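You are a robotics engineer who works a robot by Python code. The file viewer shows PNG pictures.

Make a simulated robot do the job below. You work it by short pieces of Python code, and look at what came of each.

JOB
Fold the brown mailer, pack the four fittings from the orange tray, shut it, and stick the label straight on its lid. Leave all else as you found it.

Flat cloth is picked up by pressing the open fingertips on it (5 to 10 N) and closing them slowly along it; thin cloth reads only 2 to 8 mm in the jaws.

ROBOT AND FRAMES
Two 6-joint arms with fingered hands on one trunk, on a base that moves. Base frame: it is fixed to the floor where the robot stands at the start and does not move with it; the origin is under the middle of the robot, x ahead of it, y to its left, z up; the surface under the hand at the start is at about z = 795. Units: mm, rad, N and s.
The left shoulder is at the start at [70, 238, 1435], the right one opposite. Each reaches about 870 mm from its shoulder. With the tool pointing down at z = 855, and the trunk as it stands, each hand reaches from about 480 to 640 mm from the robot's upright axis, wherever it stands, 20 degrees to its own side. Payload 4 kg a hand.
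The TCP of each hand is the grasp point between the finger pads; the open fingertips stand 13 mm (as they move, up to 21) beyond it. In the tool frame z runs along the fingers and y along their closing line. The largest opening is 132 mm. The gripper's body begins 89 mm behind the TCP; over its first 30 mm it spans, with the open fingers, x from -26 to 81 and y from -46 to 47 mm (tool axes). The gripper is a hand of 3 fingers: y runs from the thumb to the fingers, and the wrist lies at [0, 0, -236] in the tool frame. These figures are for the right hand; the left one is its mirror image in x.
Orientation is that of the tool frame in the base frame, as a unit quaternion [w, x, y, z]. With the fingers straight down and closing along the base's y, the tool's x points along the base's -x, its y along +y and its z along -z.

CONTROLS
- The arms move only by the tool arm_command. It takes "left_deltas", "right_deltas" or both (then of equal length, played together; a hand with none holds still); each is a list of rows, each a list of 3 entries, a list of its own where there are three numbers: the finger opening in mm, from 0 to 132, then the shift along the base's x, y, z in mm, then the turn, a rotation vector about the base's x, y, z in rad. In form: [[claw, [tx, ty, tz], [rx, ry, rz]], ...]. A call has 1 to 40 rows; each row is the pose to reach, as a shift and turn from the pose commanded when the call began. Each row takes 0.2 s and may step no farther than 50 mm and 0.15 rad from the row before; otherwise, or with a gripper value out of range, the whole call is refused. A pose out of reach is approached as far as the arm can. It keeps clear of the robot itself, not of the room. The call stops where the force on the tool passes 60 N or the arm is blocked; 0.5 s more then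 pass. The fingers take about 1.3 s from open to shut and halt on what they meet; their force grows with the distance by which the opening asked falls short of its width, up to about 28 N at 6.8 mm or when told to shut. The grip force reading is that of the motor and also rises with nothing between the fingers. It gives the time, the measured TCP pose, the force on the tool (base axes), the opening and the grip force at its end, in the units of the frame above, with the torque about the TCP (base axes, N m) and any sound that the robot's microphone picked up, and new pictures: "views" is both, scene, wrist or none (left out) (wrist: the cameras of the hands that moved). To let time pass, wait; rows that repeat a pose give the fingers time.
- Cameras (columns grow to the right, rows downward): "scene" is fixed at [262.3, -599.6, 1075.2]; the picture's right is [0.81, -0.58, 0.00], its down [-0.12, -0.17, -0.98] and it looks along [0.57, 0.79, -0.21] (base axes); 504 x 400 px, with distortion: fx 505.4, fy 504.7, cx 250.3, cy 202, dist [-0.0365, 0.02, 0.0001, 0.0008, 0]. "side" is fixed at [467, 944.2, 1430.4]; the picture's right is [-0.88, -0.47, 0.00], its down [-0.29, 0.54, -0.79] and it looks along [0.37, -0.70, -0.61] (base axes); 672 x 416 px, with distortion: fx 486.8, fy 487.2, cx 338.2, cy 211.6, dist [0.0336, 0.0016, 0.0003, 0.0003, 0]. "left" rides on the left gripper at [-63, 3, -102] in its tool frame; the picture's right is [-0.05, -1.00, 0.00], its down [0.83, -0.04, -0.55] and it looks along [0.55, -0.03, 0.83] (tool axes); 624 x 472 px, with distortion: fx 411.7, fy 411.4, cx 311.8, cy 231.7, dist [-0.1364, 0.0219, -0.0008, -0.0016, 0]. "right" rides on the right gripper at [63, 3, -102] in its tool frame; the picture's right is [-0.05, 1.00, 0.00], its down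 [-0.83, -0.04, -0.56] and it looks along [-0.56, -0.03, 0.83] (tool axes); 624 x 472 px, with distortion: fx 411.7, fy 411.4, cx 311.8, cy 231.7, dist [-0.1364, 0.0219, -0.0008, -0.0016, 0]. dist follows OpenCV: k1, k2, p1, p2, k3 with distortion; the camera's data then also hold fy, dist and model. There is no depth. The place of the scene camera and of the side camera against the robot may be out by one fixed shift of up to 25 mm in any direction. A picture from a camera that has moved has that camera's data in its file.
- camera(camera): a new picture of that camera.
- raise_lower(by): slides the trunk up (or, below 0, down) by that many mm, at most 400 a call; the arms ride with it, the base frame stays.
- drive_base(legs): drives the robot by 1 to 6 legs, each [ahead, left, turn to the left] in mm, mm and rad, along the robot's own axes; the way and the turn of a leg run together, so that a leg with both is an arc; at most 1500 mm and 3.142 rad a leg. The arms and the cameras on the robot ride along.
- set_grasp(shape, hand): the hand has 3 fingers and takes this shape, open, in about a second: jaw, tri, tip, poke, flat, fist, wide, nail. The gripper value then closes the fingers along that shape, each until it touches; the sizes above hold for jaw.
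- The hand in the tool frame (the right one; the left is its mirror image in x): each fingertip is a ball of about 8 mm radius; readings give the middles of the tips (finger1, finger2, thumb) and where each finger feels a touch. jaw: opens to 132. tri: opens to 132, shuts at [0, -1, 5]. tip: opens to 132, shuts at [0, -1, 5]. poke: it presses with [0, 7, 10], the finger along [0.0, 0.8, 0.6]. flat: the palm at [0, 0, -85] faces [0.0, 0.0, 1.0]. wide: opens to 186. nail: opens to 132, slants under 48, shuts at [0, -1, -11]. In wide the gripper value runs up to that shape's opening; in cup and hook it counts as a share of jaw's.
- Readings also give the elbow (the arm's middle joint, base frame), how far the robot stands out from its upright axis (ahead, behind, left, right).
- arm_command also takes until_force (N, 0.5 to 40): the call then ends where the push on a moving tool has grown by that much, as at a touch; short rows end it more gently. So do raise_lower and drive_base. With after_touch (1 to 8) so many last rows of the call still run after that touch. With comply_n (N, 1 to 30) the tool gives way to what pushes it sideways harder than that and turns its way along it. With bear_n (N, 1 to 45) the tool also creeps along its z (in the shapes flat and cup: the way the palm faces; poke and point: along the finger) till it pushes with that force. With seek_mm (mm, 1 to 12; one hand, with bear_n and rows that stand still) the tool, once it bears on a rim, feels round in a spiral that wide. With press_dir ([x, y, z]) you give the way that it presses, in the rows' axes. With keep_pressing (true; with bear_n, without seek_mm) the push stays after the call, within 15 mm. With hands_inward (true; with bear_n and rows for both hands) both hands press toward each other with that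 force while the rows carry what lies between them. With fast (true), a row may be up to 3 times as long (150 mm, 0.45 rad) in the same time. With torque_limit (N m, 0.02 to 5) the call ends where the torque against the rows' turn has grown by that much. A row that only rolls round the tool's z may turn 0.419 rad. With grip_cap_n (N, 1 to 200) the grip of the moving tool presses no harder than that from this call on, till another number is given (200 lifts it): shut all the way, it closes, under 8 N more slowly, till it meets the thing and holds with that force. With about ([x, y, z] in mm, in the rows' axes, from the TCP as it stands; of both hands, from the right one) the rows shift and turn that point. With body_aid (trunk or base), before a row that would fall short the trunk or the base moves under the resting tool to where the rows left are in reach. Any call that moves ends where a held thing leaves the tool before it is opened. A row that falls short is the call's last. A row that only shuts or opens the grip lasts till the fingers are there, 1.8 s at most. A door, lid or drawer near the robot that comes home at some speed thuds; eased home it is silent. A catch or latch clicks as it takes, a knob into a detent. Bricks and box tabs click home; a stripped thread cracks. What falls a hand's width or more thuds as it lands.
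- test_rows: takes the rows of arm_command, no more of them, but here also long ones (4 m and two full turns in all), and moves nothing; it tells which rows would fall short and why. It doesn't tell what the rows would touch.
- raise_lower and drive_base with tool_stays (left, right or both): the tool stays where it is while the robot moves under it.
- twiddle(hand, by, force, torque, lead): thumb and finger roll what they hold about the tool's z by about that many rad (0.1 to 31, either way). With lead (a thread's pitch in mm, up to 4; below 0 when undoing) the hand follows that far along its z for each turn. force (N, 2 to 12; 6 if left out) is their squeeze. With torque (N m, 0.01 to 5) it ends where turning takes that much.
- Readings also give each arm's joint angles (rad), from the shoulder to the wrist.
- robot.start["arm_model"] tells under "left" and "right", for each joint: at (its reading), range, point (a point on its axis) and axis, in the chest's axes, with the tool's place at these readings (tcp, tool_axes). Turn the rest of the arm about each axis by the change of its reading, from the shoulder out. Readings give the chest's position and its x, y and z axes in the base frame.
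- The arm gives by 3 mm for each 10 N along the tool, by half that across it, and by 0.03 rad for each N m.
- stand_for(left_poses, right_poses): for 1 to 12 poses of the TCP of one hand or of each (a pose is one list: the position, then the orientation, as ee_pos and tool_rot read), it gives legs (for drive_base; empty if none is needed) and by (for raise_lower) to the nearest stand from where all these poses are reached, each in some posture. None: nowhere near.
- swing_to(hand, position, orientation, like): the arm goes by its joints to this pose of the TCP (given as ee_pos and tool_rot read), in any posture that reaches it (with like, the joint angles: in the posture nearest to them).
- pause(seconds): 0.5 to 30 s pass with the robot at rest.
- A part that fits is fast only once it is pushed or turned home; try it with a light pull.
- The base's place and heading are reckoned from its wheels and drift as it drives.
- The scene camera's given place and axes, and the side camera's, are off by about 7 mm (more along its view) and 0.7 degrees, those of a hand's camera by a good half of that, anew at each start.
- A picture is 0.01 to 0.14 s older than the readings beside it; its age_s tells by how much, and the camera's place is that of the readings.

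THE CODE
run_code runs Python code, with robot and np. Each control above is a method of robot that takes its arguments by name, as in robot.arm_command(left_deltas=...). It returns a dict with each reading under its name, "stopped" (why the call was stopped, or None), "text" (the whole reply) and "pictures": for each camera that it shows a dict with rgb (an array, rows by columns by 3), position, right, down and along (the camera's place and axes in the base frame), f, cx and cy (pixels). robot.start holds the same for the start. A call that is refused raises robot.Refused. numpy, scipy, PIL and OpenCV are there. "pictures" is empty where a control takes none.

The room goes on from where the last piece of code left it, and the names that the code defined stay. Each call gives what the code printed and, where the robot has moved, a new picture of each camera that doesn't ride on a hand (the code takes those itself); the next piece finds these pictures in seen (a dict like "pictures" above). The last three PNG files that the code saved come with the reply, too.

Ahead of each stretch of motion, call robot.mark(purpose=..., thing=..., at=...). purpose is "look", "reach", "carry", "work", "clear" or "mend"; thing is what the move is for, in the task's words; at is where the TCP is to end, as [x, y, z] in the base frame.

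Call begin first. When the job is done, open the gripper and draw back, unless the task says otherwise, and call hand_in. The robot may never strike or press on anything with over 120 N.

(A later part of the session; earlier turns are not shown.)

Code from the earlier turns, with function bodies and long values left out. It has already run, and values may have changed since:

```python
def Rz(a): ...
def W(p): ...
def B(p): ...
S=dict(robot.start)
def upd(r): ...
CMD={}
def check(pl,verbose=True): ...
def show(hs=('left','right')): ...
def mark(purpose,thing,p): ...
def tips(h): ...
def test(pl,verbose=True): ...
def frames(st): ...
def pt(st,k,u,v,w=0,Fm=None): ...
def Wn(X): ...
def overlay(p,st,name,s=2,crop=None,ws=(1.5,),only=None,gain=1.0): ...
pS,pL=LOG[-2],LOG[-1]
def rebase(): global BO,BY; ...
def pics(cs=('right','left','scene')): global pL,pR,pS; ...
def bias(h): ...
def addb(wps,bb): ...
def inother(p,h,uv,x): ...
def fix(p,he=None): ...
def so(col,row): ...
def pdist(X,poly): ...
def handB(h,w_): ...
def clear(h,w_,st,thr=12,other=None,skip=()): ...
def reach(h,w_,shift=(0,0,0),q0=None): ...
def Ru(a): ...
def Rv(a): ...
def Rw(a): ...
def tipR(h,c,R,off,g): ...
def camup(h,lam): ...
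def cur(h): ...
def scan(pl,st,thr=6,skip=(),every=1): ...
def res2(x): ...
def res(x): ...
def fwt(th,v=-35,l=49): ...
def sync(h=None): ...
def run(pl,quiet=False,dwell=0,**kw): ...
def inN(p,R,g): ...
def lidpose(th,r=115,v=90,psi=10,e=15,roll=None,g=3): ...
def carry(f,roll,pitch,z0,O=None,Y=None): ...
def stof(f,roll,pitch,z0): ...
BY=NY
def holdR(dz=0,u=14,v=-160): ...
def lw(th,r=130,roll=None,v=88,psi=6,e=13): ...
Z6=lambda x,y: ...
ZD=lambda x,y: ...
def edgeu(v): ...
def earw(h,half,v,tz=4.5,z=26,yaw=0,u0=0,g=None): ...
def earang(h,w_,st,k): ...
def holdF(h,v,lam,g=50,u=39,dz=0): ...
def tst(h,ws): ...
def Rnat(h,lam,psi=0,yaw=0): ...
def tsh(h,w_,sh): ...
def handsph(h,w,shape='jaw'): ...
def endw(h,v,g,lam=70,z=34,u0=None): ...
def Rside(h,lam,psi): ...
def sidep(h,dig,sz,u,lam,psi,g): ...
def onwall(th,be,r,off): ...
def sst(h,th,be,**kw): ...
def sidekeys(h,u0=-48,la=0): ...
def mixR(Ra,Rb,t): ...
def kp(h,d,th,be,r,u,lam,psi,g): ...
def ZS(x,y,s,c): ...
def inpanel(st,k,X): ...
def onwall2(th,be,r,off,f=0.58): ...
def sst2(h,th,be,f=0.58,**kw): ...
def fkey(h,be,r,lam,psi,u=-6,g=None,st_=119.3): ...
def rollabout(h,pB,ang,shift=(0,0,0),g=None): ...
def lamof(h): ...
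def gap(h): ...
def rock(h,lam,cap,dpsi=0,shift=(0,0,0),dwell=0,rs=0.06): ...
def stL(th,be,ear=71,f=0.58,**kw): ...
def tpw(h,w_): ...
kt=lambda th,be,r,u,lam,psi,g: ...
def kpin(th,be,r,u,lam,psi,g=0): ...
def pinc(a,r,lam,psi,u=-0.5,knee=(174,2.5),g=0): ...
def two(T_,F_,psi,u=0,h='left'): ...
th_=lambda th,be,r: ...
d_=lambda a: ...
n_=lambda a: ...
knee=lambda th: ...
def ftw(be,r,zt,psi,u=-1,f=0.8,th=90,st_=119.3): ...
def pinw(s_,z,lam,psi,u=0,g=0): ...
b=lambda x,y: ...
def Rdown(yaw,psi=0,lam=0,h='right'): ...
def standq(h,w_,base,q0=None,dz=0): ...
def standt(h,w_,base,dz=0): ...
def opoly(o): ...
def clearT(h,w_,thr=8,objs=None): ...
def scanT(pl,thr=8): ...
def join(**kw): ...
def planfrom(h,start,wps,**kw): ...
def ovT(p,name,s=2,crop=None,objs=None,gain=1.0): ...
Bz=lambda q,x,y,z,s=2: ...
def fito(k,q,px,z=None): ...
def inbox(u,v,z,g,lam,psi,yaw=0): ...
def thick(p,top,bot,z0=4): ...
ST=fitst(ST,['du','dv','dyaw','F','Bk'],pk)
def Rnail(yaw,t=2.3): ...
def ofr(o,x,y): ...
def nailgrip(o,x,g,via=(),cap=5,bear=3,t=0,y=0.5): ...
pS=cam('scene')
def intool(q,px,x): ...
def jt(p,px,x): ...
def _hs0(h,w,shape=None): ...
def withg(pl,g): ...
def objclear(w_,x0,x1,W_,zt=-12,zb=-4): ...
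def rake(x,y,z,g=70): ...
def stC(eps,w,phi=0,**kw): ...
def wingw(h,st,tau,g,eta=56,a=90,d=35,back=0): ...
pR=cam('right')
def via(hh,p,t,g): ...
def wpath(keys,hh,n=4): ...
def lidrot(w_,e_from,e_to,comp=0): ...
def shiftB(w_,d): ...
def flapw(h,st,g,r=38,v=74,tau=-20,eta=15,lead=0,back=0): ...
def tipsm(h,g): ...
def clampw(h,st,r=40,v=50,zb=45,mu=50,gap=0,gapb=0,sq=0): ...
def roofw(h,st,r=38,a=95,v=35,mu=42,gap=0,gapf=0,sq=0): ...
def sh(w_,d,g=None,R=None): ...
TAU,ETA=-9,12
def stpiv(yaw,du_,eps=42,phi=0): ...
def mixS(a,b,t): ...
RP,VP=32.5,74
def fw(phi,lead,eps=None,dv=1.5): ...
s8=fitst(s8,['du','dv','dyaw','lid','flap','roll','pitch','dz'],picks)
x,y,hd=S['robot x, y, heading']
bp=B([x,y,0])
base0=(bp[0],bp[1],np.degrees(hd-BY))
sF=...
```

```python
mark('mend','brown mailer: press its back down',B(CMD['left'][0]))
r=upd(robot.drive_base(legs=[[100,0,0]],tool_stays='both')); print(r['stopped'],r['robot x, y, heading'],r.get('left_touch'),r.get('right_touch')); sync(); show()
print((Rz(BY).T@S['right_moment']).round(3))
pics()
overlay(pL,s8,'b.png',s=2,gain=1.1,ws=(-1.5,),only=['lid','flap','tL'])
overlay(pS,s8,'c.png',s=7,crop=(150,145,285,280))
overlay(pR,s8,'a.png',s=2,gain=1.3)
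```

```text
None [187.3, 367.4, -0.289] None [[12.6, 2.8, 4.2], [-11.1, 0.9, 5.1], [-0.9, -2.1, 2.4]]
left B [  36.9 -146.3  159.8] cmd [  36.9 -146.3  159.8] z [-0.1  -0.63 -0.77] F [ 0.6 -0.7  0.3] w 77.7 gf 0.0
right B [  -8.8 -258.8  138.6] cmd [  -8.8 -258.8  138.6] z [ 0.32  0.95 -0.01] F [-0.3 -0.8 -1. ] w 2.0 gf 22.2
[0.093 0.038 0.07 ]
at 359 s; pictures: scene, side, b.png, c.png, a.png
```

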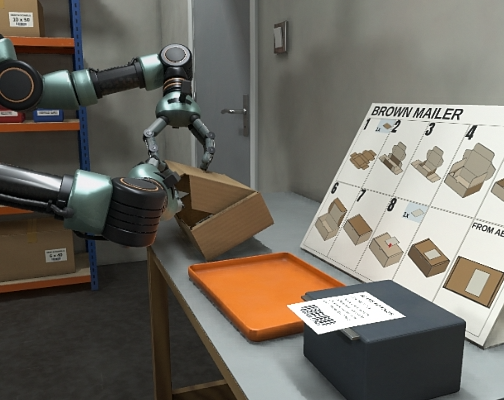

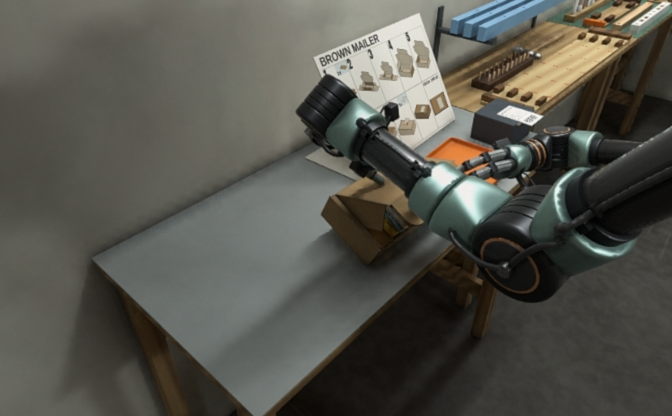

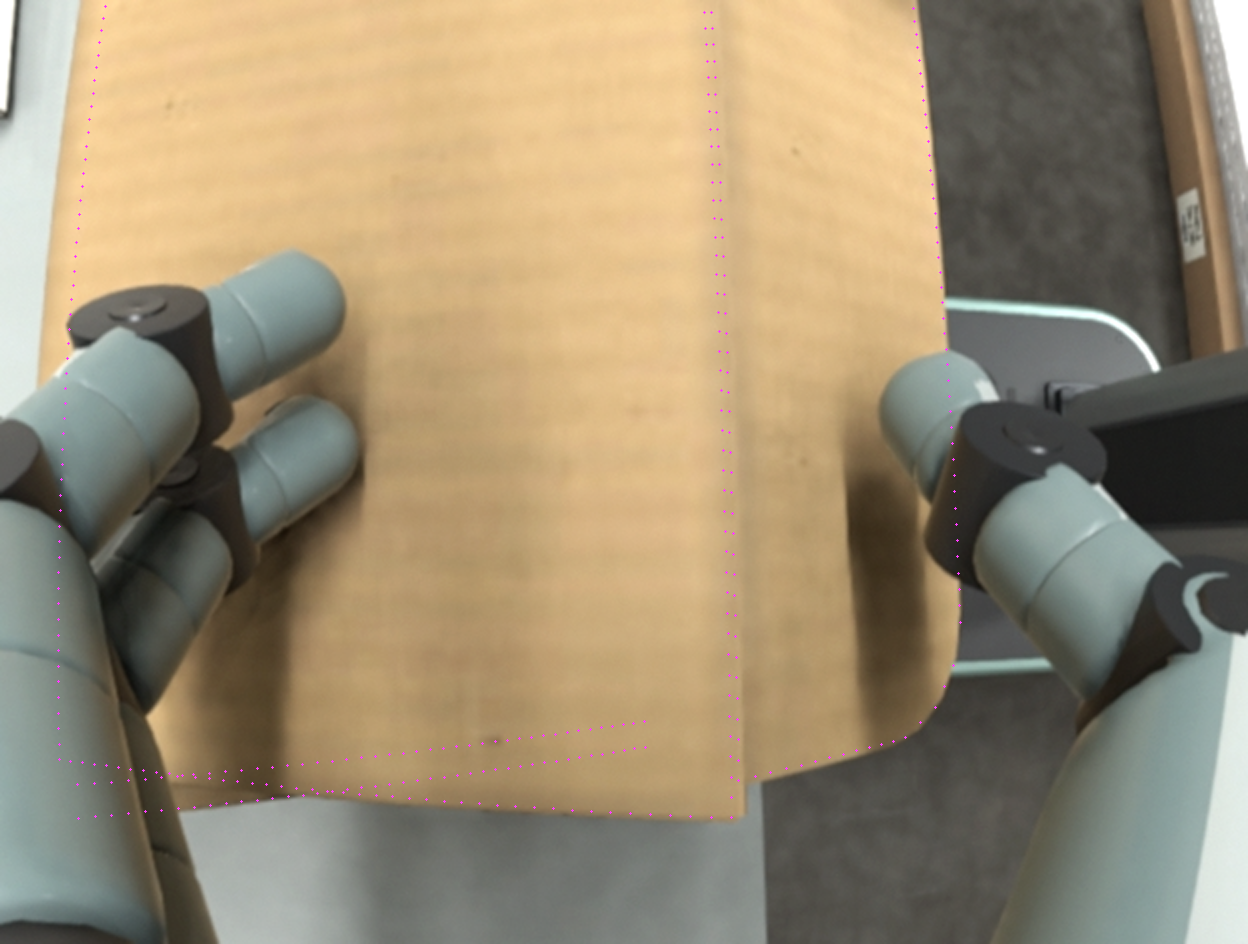

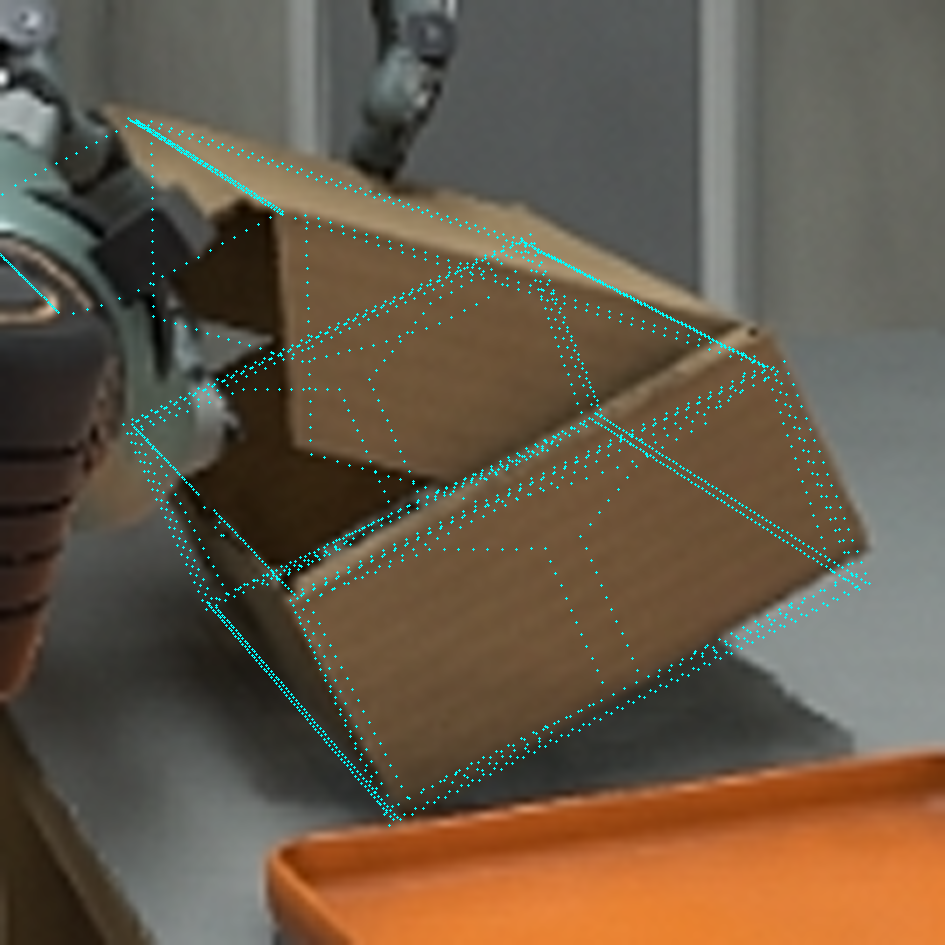

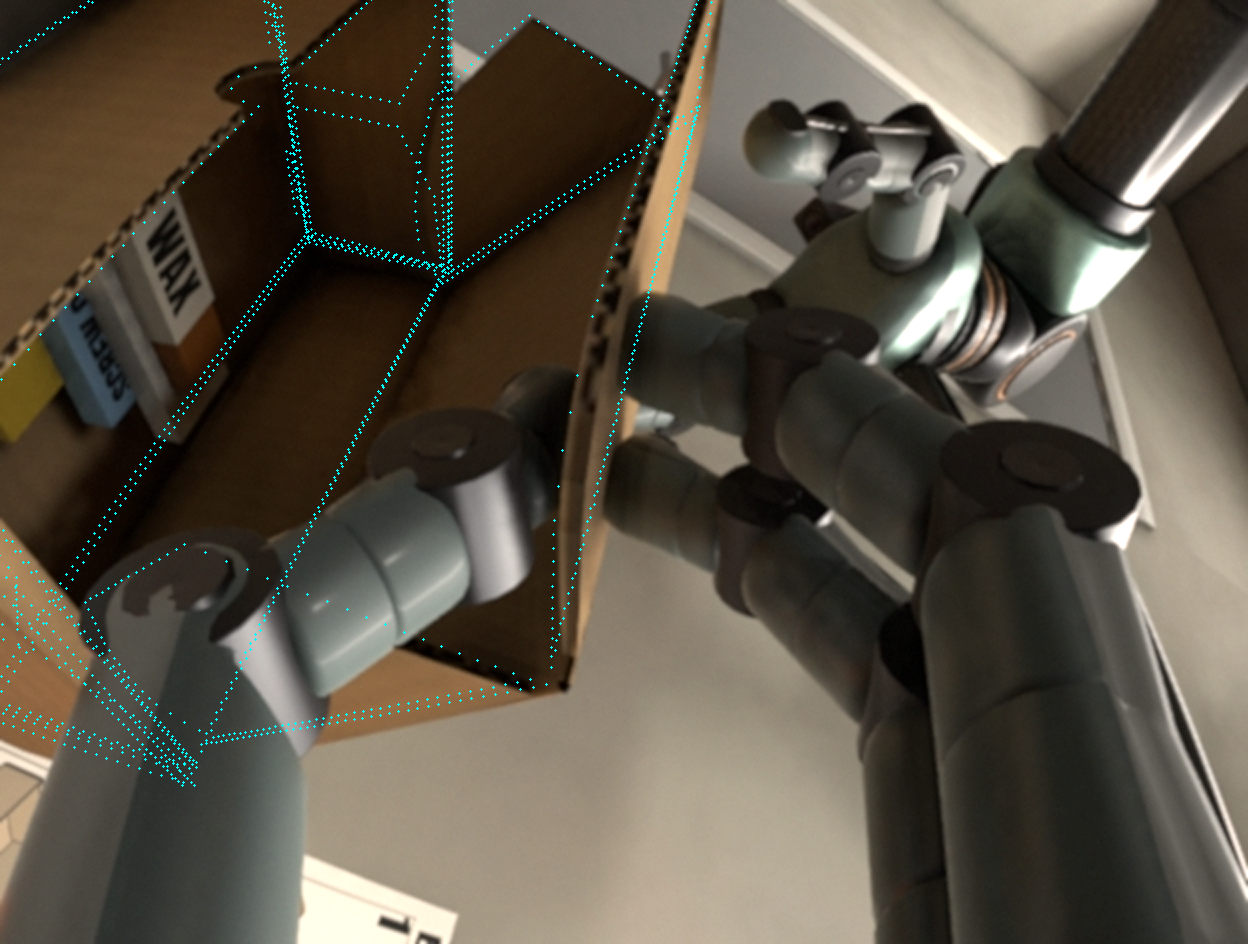

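```python
def stT(th,uc,fdir,eps=41.8,dv=-184.5,yaw=0.8):
    s=stC(eps,87.2,eps+th-fdir,du=0,dv=dv,dyaw=yaw,pitch=th,dz=0)
    s['dz']=-pt(s,'floor',-67.5,0,-1.5)[2] if th<0 else 0; s['du']=uc-pt(s,'lid',258,0,0)[0]; return s
s9=stT(-24.5,26,-26)
print(inpanel(s9,'flap',tips('right'))); print(inpanel(s9,'lid',tips('left')))
cR=tuple(CMD['right'])
keys=[(-24,26,-26,58,13,0,0),(-21,27,-25,46,12,1,1.5),(-14,30,-22,45,10,4,2.5),(-7,32,-20,45,7,6,2),(0,34,-19,45,4,8,0)]
wL_=[roofw('left',stT(th,uc,fd),r=33,a=a,v=33,mu=44,gap=gp,gapf=-1.0) for th,uc,fd,a,gp,_,_ in keys]
wR_=[sh(cR,(du_,0,dz_),0) for *_,du_,dz_ in keys]
n=4; cLs=[tuple(CMD['left'])]+wL_; cRs=[cR]+wR_
def lerpw(a,b,t): return (a[0]*(1-t)+b[0]*t,mixR(a[1],b[1],t),a[2]*(1-t)+b[2]*t)
def along(ws,ts): return [lerpw(ws[min(int(t),len(ws)-2)],ws[min(int(t),len(ws)-2)+1],t-min(int(t),len(ws)-2)) for t in ts]
ts=[0.25,0.6,1.0,1.4,1.8,2.2,2.6,3.0,3.4,3.8,4.2,4.55,4.85,5]
pl={'left':along(cLs,ts),'right':along(cRs,ts)}
check(pl); print(test(pl))
for w_ in pl['left']: print(B(w_[0]).round(1),round(w_[2]),end='; ')
print(clear('left',pl['left'][-1],stT(0,34,-19),8,pl['right'][-1]))
```

```text
[[306.9 -64.1  -9.2]
 [283.6 -70.8 -10.6]
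 [293.7 -70.9   4.5]]
[[205.6  24.2 -23.5]
 [200.   43.   -9.1]
 [295.5  39.5   1.4]]
left rows 14 min margin 0.20 at 0, err 0.0, max dq 0.06 q [ 0.69 -0.05  0.    0.78  0.77 -1.76  0.26]
right rows 14 min margin 0.52 at 13, err 0.0, max dq 0.02 q [ 0.07  0.11  0.    1.21  1.76 -1.3  -2.47]
True
[  38.3 -147.1  158.7] 82; [  40.2 -148.2  157.3] 89; [  42.3 -149.5  155.6] 97; [  45.  -149.4  154.4] 101; [  47.8 -149.3  153.2] 106; [  49.8 -149.3  151.8] 108; [  51.  -149.2  150.1] 108; [  52.3 -149.1  148.5] 108; [  52.7 -149.   145.8] 107; [  53.1 -148.9  143. ] 106; [  53.4 -148.8  139.8] 105; [  53.5 -148.7  136.5] 104; [  53.6 -148.7  133.7] 103; [  53.6 -148.6  132.3] 103; {'lid': (-1, 'f2_0tip'), 'flap': (4, 'th_0tip')}
at 359 s; pictures: scene, side
```

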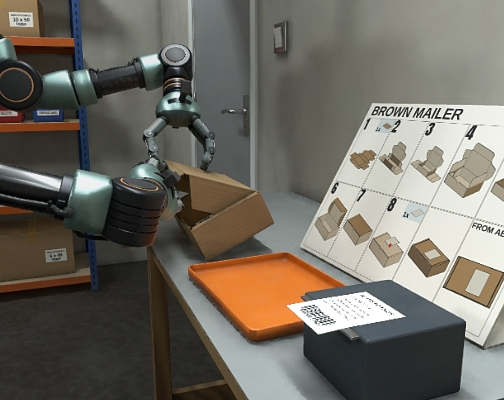

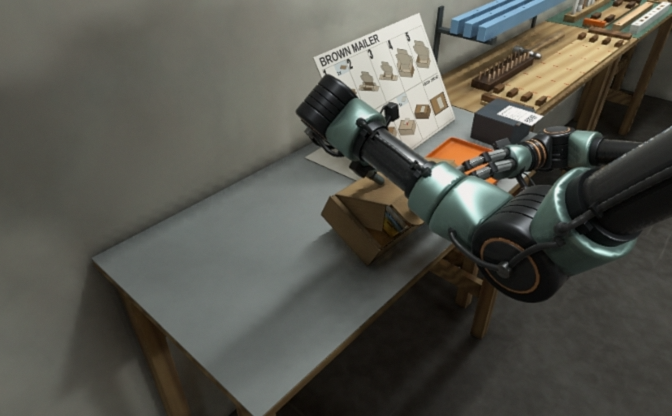

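```python
pl['left']=[(p,R,g if i<3 else 105) for i,(p,R,g) in enumerate(pl['left'])]
mark('mend','brown mailer: press its back down',B(pl['left'][-1][0]))
r=run(pl,until_force=12)
for hh in('left','right'): print(hh,(Rz(BY).T@S[hh+'_moment']).round(3))
pics(); s10=stT(0,34,-19)
print(inpanel(s10,'flap',tips('right'))); print(inpanel(s10,'lid',tips('left')))
overlay(pL,s10,'b.png',s=2,gain=1.1,ws=(-1.5,),only=['lid','flap','tL'])
overlay(pS,s10,'c.png',s=7,crop=(150,145,285,280))
overlay(pR,s10,'a.png',s=2,gain=1.3)
```

```text
stopped: None {'left_touch': [None, [16.2, 62.6, 13.3], None], 'right_touch': [[12.8, 4.0, 5.3], [-10.2, -0.5, 5.2], [-0.9, -1.9, 2.9]]}
t 362.0
left B [  54.3 -150.1  131.3] cmd [  53.6 -148.6  132.3] z [-0.27 -0.7  -0.66] F [1.6 0.1 2.4] w 105.5 gf 0.2
right B [  -0.9 -259.   138.6] cmd [  -0.8 -258.8  138.6] z [ 0.31  0.95 -0.01] F [-0.9 -0.4  0.3] w 1.1 gf 22.1
left [-0.005 -0.158  0.01 ]
right [0.091 0.184 0.06 ]
[[307.4 -65.3  -5.8]
 [284.2 -72.3  -8. ]
 [292.4 -71.9   7.1]]
[[174.3  20.3 -22.9]
 [170.4  38.7  -7.2]
 [288.5  31.9  23.4]]
at 362 s; pictures: scene, side, b.png, c.png, a.png
```

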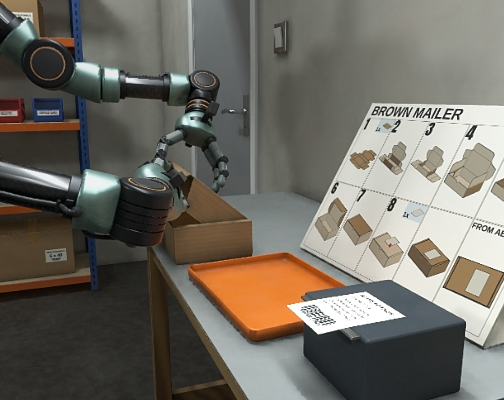

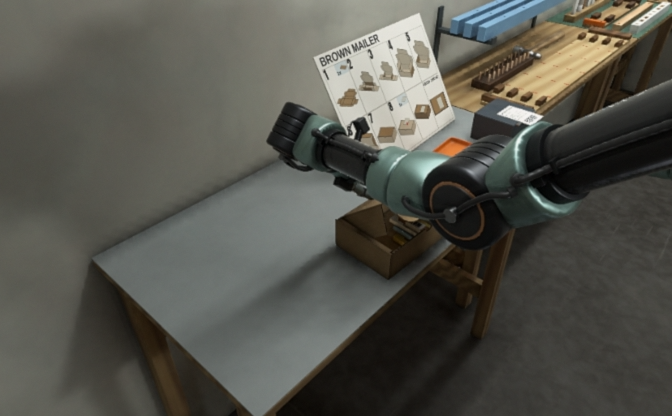

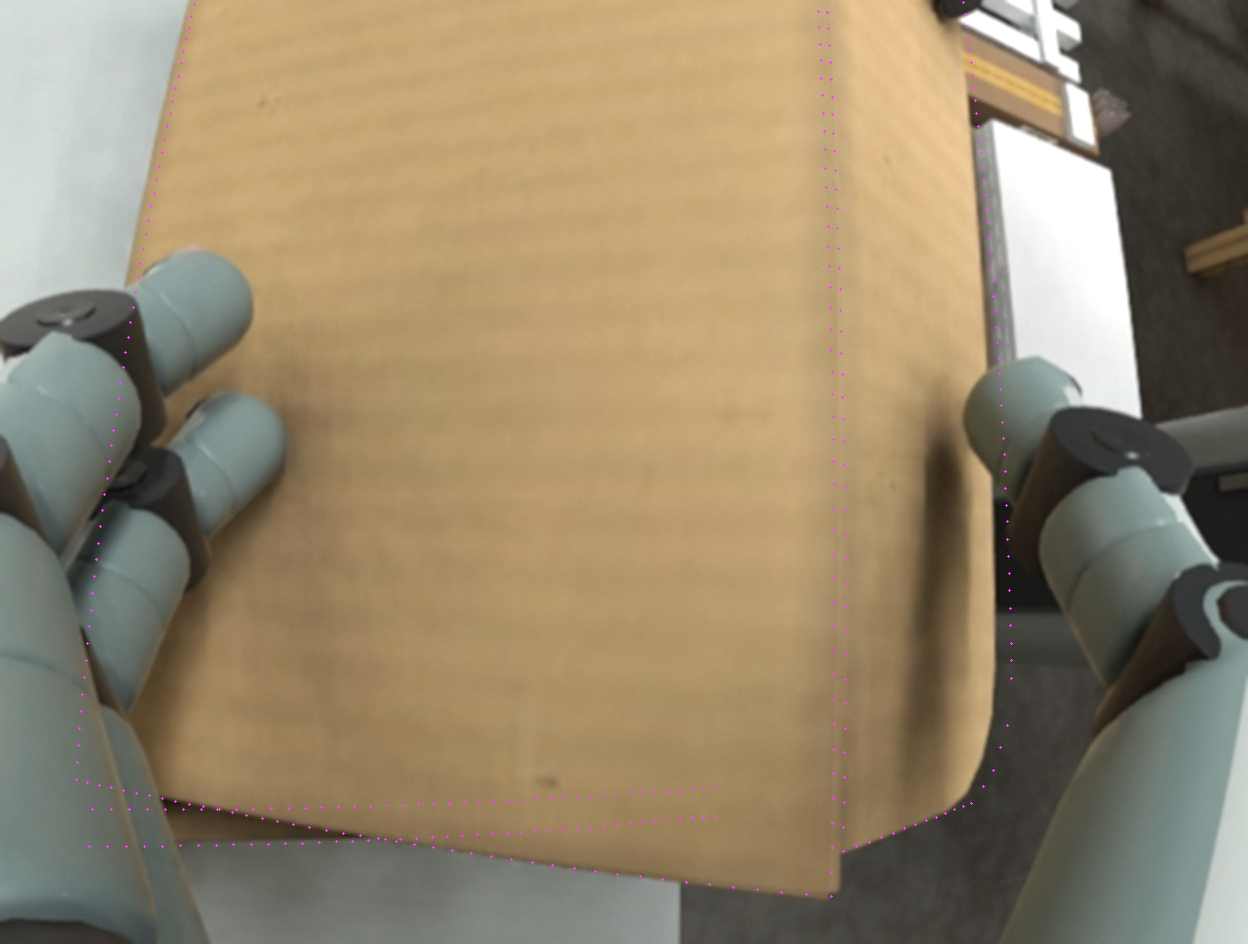

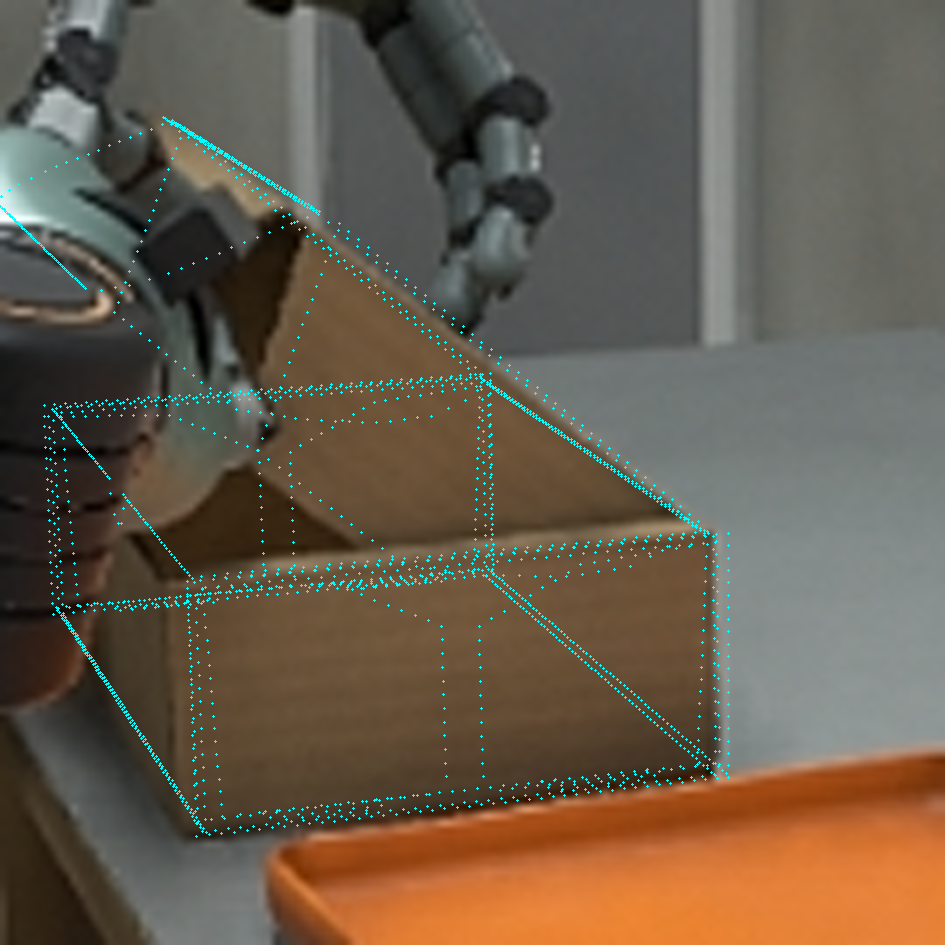

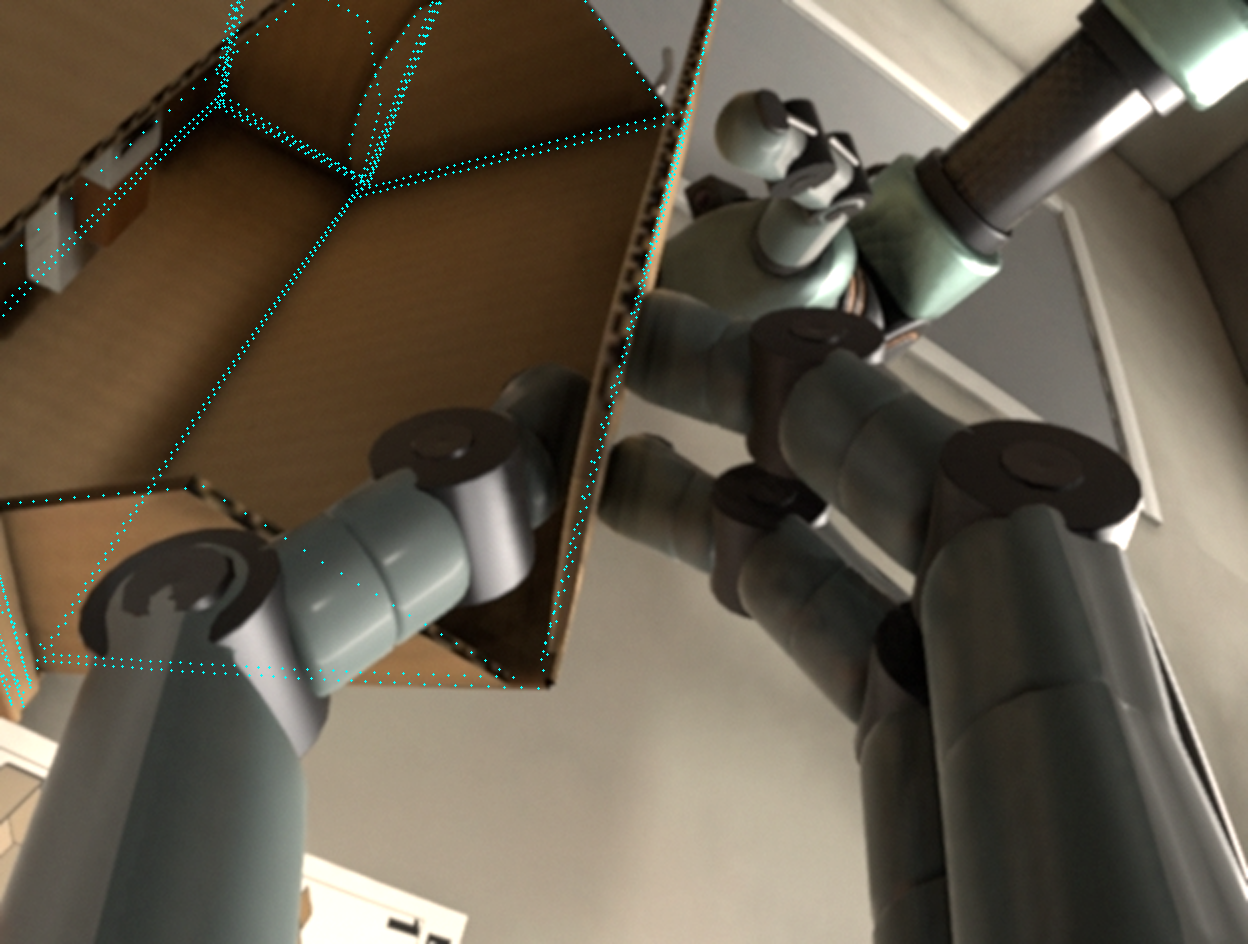

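```python
ST.update(du=s10['du']-1,dv=s10['dv'],dyaw=s10['dyaw']); print(ST['du'])
def flaprot(w_,st,dphi):
    R0,t0=frames(st)['flap']; R1,t1=frames(dict(st,flap=st['flap']+dphi))['flap']; p=B(w_[0]); R=Rz(BY).T@w_[1]
    return (W(R1@(R0.T@(p-t0))+t1),Rz(BY)@R1@R0.T@R,w_[2])
s11=stC(42.3,87.2,61.5); print(inpanel(s11,'flap',tips('right')),inpanel(s11,'lid',tips('left')),inpanel(s11,'flap',tips('left')))
cR=tuple(CMD['right']); cL=tuple(CMD['left'])
eR=[flaprot(cR,s11,d) for d in (3.5,7,10.5)]
eL=roofw('left',dict(s11,flap=72),r=38,a=43,v=31,mu=44,gap=-0.5,gapf=-2.5)
print(B(cL[0]),B(eL[0]),eL[2],clear('right',eR[-1],dict(s11,flap=72),8))
ts=[0.12,0.35,0.62,0.87,1]
pl={'right':along([cR]+eR,[3*t for t in ts]),'left':along([cL,eL],ts)}
check(pl); print(test(pl))
```

```text
63.35620303115061
[[307.4 -65.3  -5.1]
 [284.3 -72.3  -7.2]
 [292.5 -71.9   7.9]] [[173.7  20.3 -23.2]
 [169.7  38.7  -7.5]
 [287.6  31.8  24.1]] [[197.4  20.3  63. ]
 [209.2  38.7  74. ]
 [293.3  31.8 -14.5]]
[  54.01674849 -150.31815381  130.73321664] [  52.08120193 -150.63235841  125.04966563] 100.95257060601648 {'flap': (-5, 'f1_0tip'), 'wR': (5, 'th_1')}
right rows 5 min margin 0.27 at 4, err 0.0, max dq 0.07 q [ 0.11  0.11  0.    1.1   1.83 -1.35 -2.73]
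left rows 5 min margin 0.25 at 0, err 0.0, max dq 0.03 q [ 0.62 -0.06  0.    0.91  0.75 -1.74  0.23]
True
at 362 s; pictures: scene, side
```

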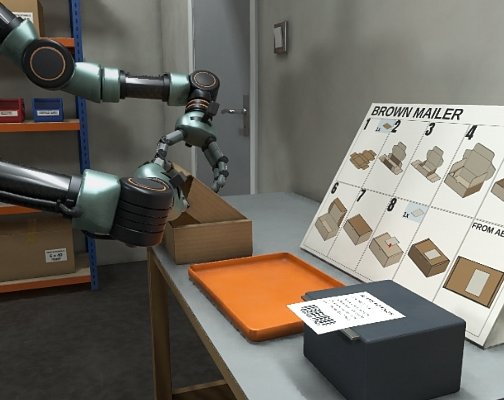

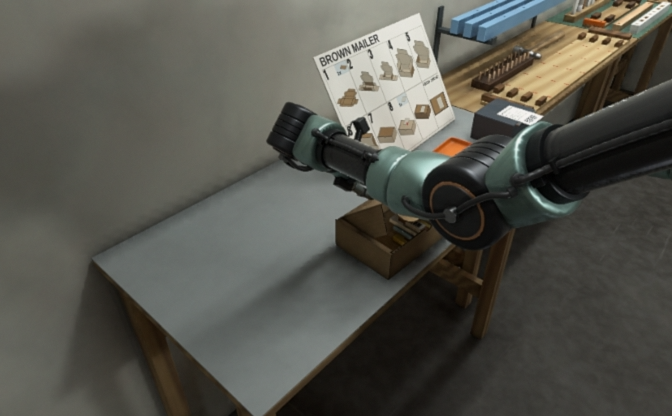

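```python
pl['left']=[(p,R,g) for (p,R,_),g in zip(pl['left'],(105,105,98,98,98))]
mark('work','brown mailer: fold the tuck flap',B(pl['right'][-1][0]))
r=run(pl,dwell=1)
for hh in('left','right'): print(hh,(Rz(BY).T@S[hh+'_moment']).round(3))
pics(); s12=dict(s11,flap=72)
print(inpanel(s12,'flap',tips('right')),inpanel(s12,'lid',tips('left')),inpanel(s12,'flap',tips('left')))
overlay(pL,s12,'b.png',s=2,gain=1.1,ws=(-1.5,),only=['lid','flap','tL'])
overlay(pS,s12,'c.png',s=7,crop=(150,145,285,280))
overlay(pR,s12,'a.png',s=2,gain=1.3)
```

```text
stopped: None {'left_touch': [None, [16.5, 57.3, 12.0], [4.3, -47.4, 7.3]], 'right_touch': [[13.1, 3.5, 4.9], [-9.6, -0.1, 5.1], [-1.4, -2.4, 3.0]]}
t 363.7
right B [   2.4 -259.6  133.8] cmd [   1.9 -258.9  132.3] z [0.31 0.95 0.05] F [-0.9  0.7 -0.5] w 0.9 gf 22.0
left B [  52.3 -149.3  129.6] cmd [  52.1 -150.6  125. ] z [-0.22 -0.7  -0.68] F [ 1.8 -0.6  2.7] w 93.4 gf 1.6
left [ 0.024 -0.149 -0.02 ]
right [0.076 0.2   0.05 ]
[[306.4 -66.   -6.1]
 [283.1 -72.8  -8.2]
 [291.3 -72.5   6.7]] [[182.2  22.2 -23.8]
 [173.4  41.3  -9.6]
 [276.5  32.7  27.1]] [[212.   22.2  64.8]
 [222.7  41.3  77.5]
 [289.5  32.7  -9.2]]
at 364 s; pictures: scene, side, b.png, c.png, a.png
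```

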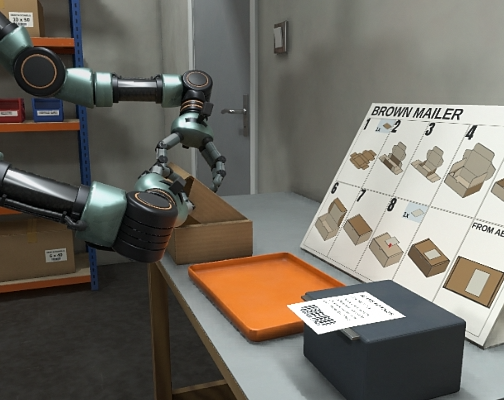

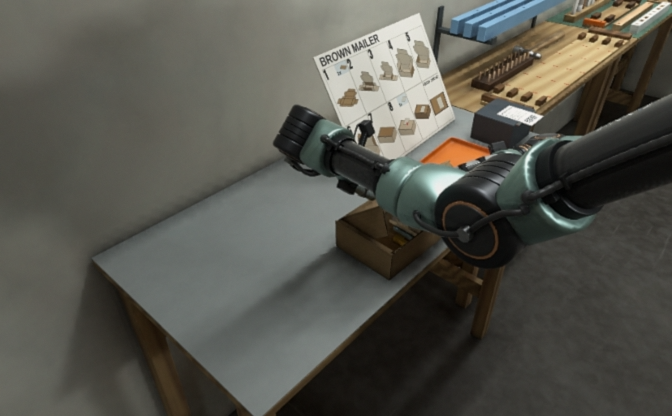

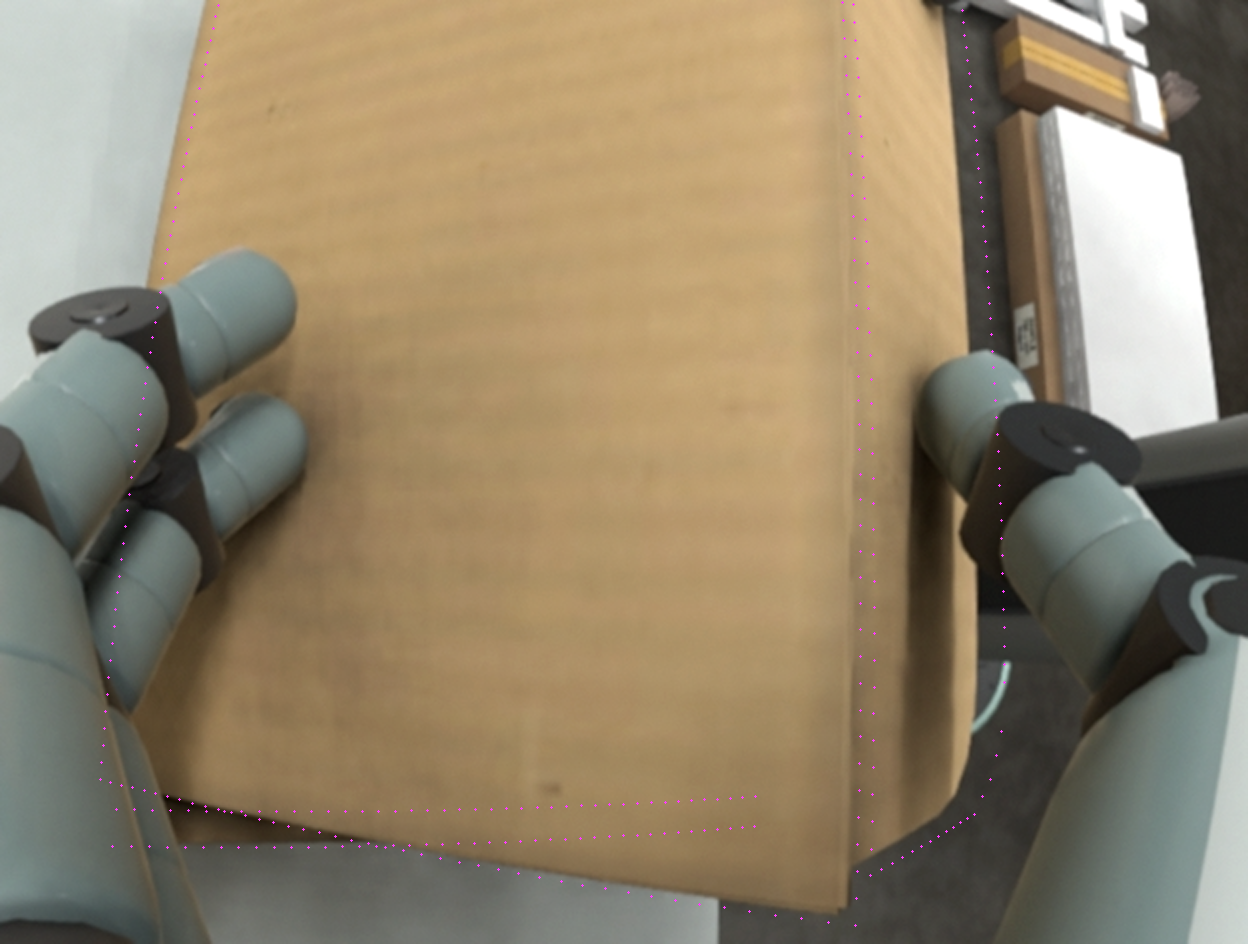

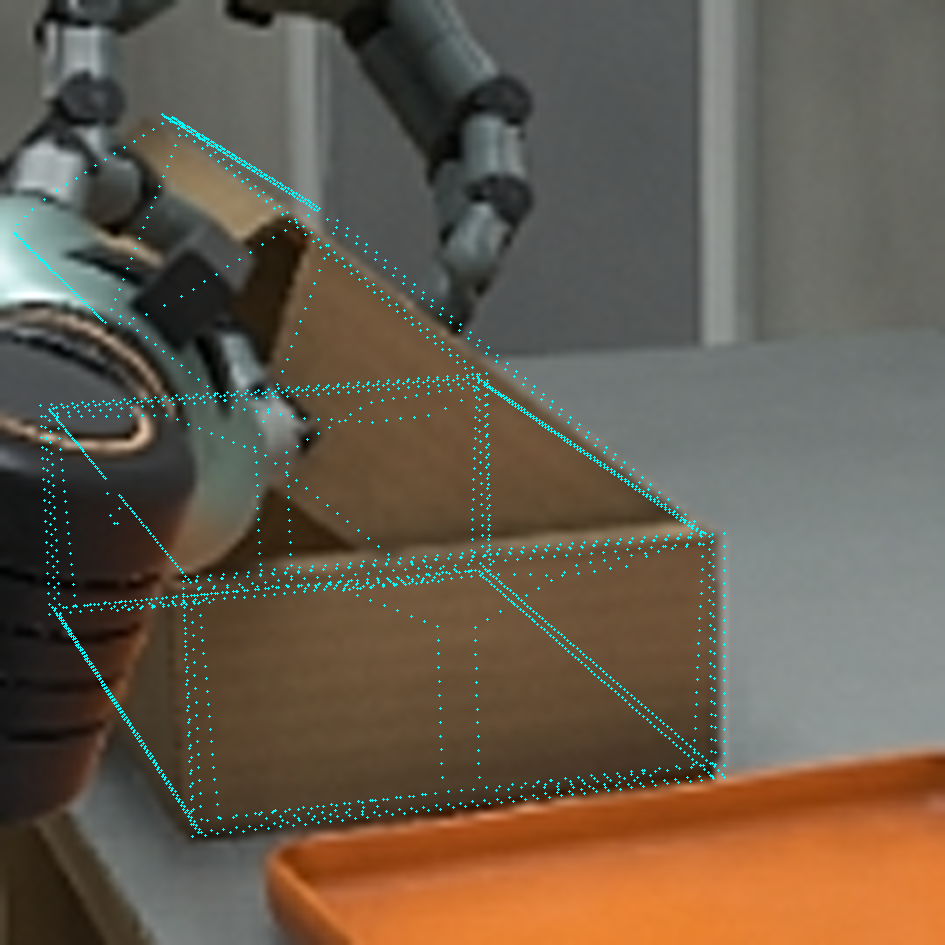

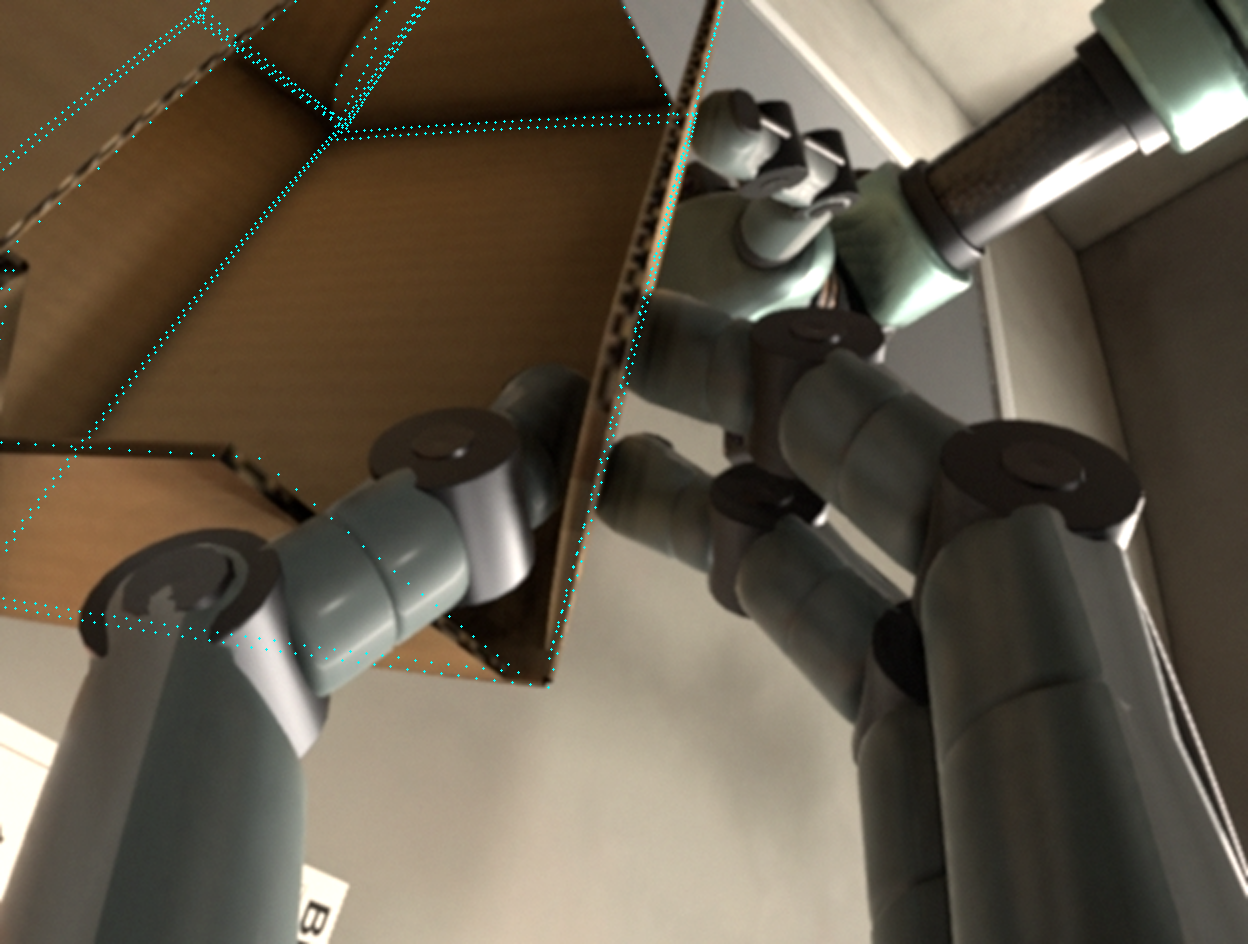

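```python
cR=tuple(CMD['right']); yR=cR[1][:,1]; zR=cR[1][:,2]
o1=(cR[0]+4*yR,cR[1],14); o2=(cR[0]+9*yR,cR[1],24)
mark('clear','brown mailer: tuck flap',B(o2[0]))
r=run({'right':[o1,o2]},dwell=1); show(['left'])
for hh in('left','right'): print(hh,(Rz(BY).T@S[hh+'_moment']).round(3))
pics()
print(inpanel(s12,'flap',tips('right')),inpanel(s12,'lid',tips('left')),inpanel(s12,'flap',tips('left')))
overlay(pL,s12,'b.png',s=2,gain=1.1,ws=(-1.5,),only=['lid','flap','tL'])
overlay(pS,s12,'c.png',s=7,crop=(150,145,285,280))
overlay(pR,s12,'a.png',s=2,gain=1.3)
```

```text
stopped: None {'left_touch': [None, [16.2, 57.3, 13.9], [3.8, -52.7, 7.5]], 'right_touch': [None, None, [-3.0, -43.8, -18.3]]}
t 364.7
right B [  -2.9 -257.6  140.2] cmd [  -3.6 -257.9  140.2] z [0.31 0.95 0.05] F [-2.6  1.3  0.2] w 23.8 gf 0.0
left B [  50.7 -149.6  128.7] cmd [  50.7 -149.5  128.1] z [-0.22 -0.7  -0.68] F [-0.7 -1.8  3.5] w 92.9 gf 0.7
left [0.001 0.032 0.05 ]
right [-0.044  0.008 -0.01 ]
[[310.4 -60.4 -25.8]
 [287.  -66.8 -28.3]
 [289.3 -73.1  10.7]] [[180.6  22.3 -21. ]
 [175.6  40.4  -6.2]
 [282.6  32.2  30.3]] [[214.1  22.3  67.1]
 [226.6  40.4  76.4]
 [294.4  32.2 -14. ]]
at 365 s; pictures: scene, side, b.png, c.png, a.png
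```

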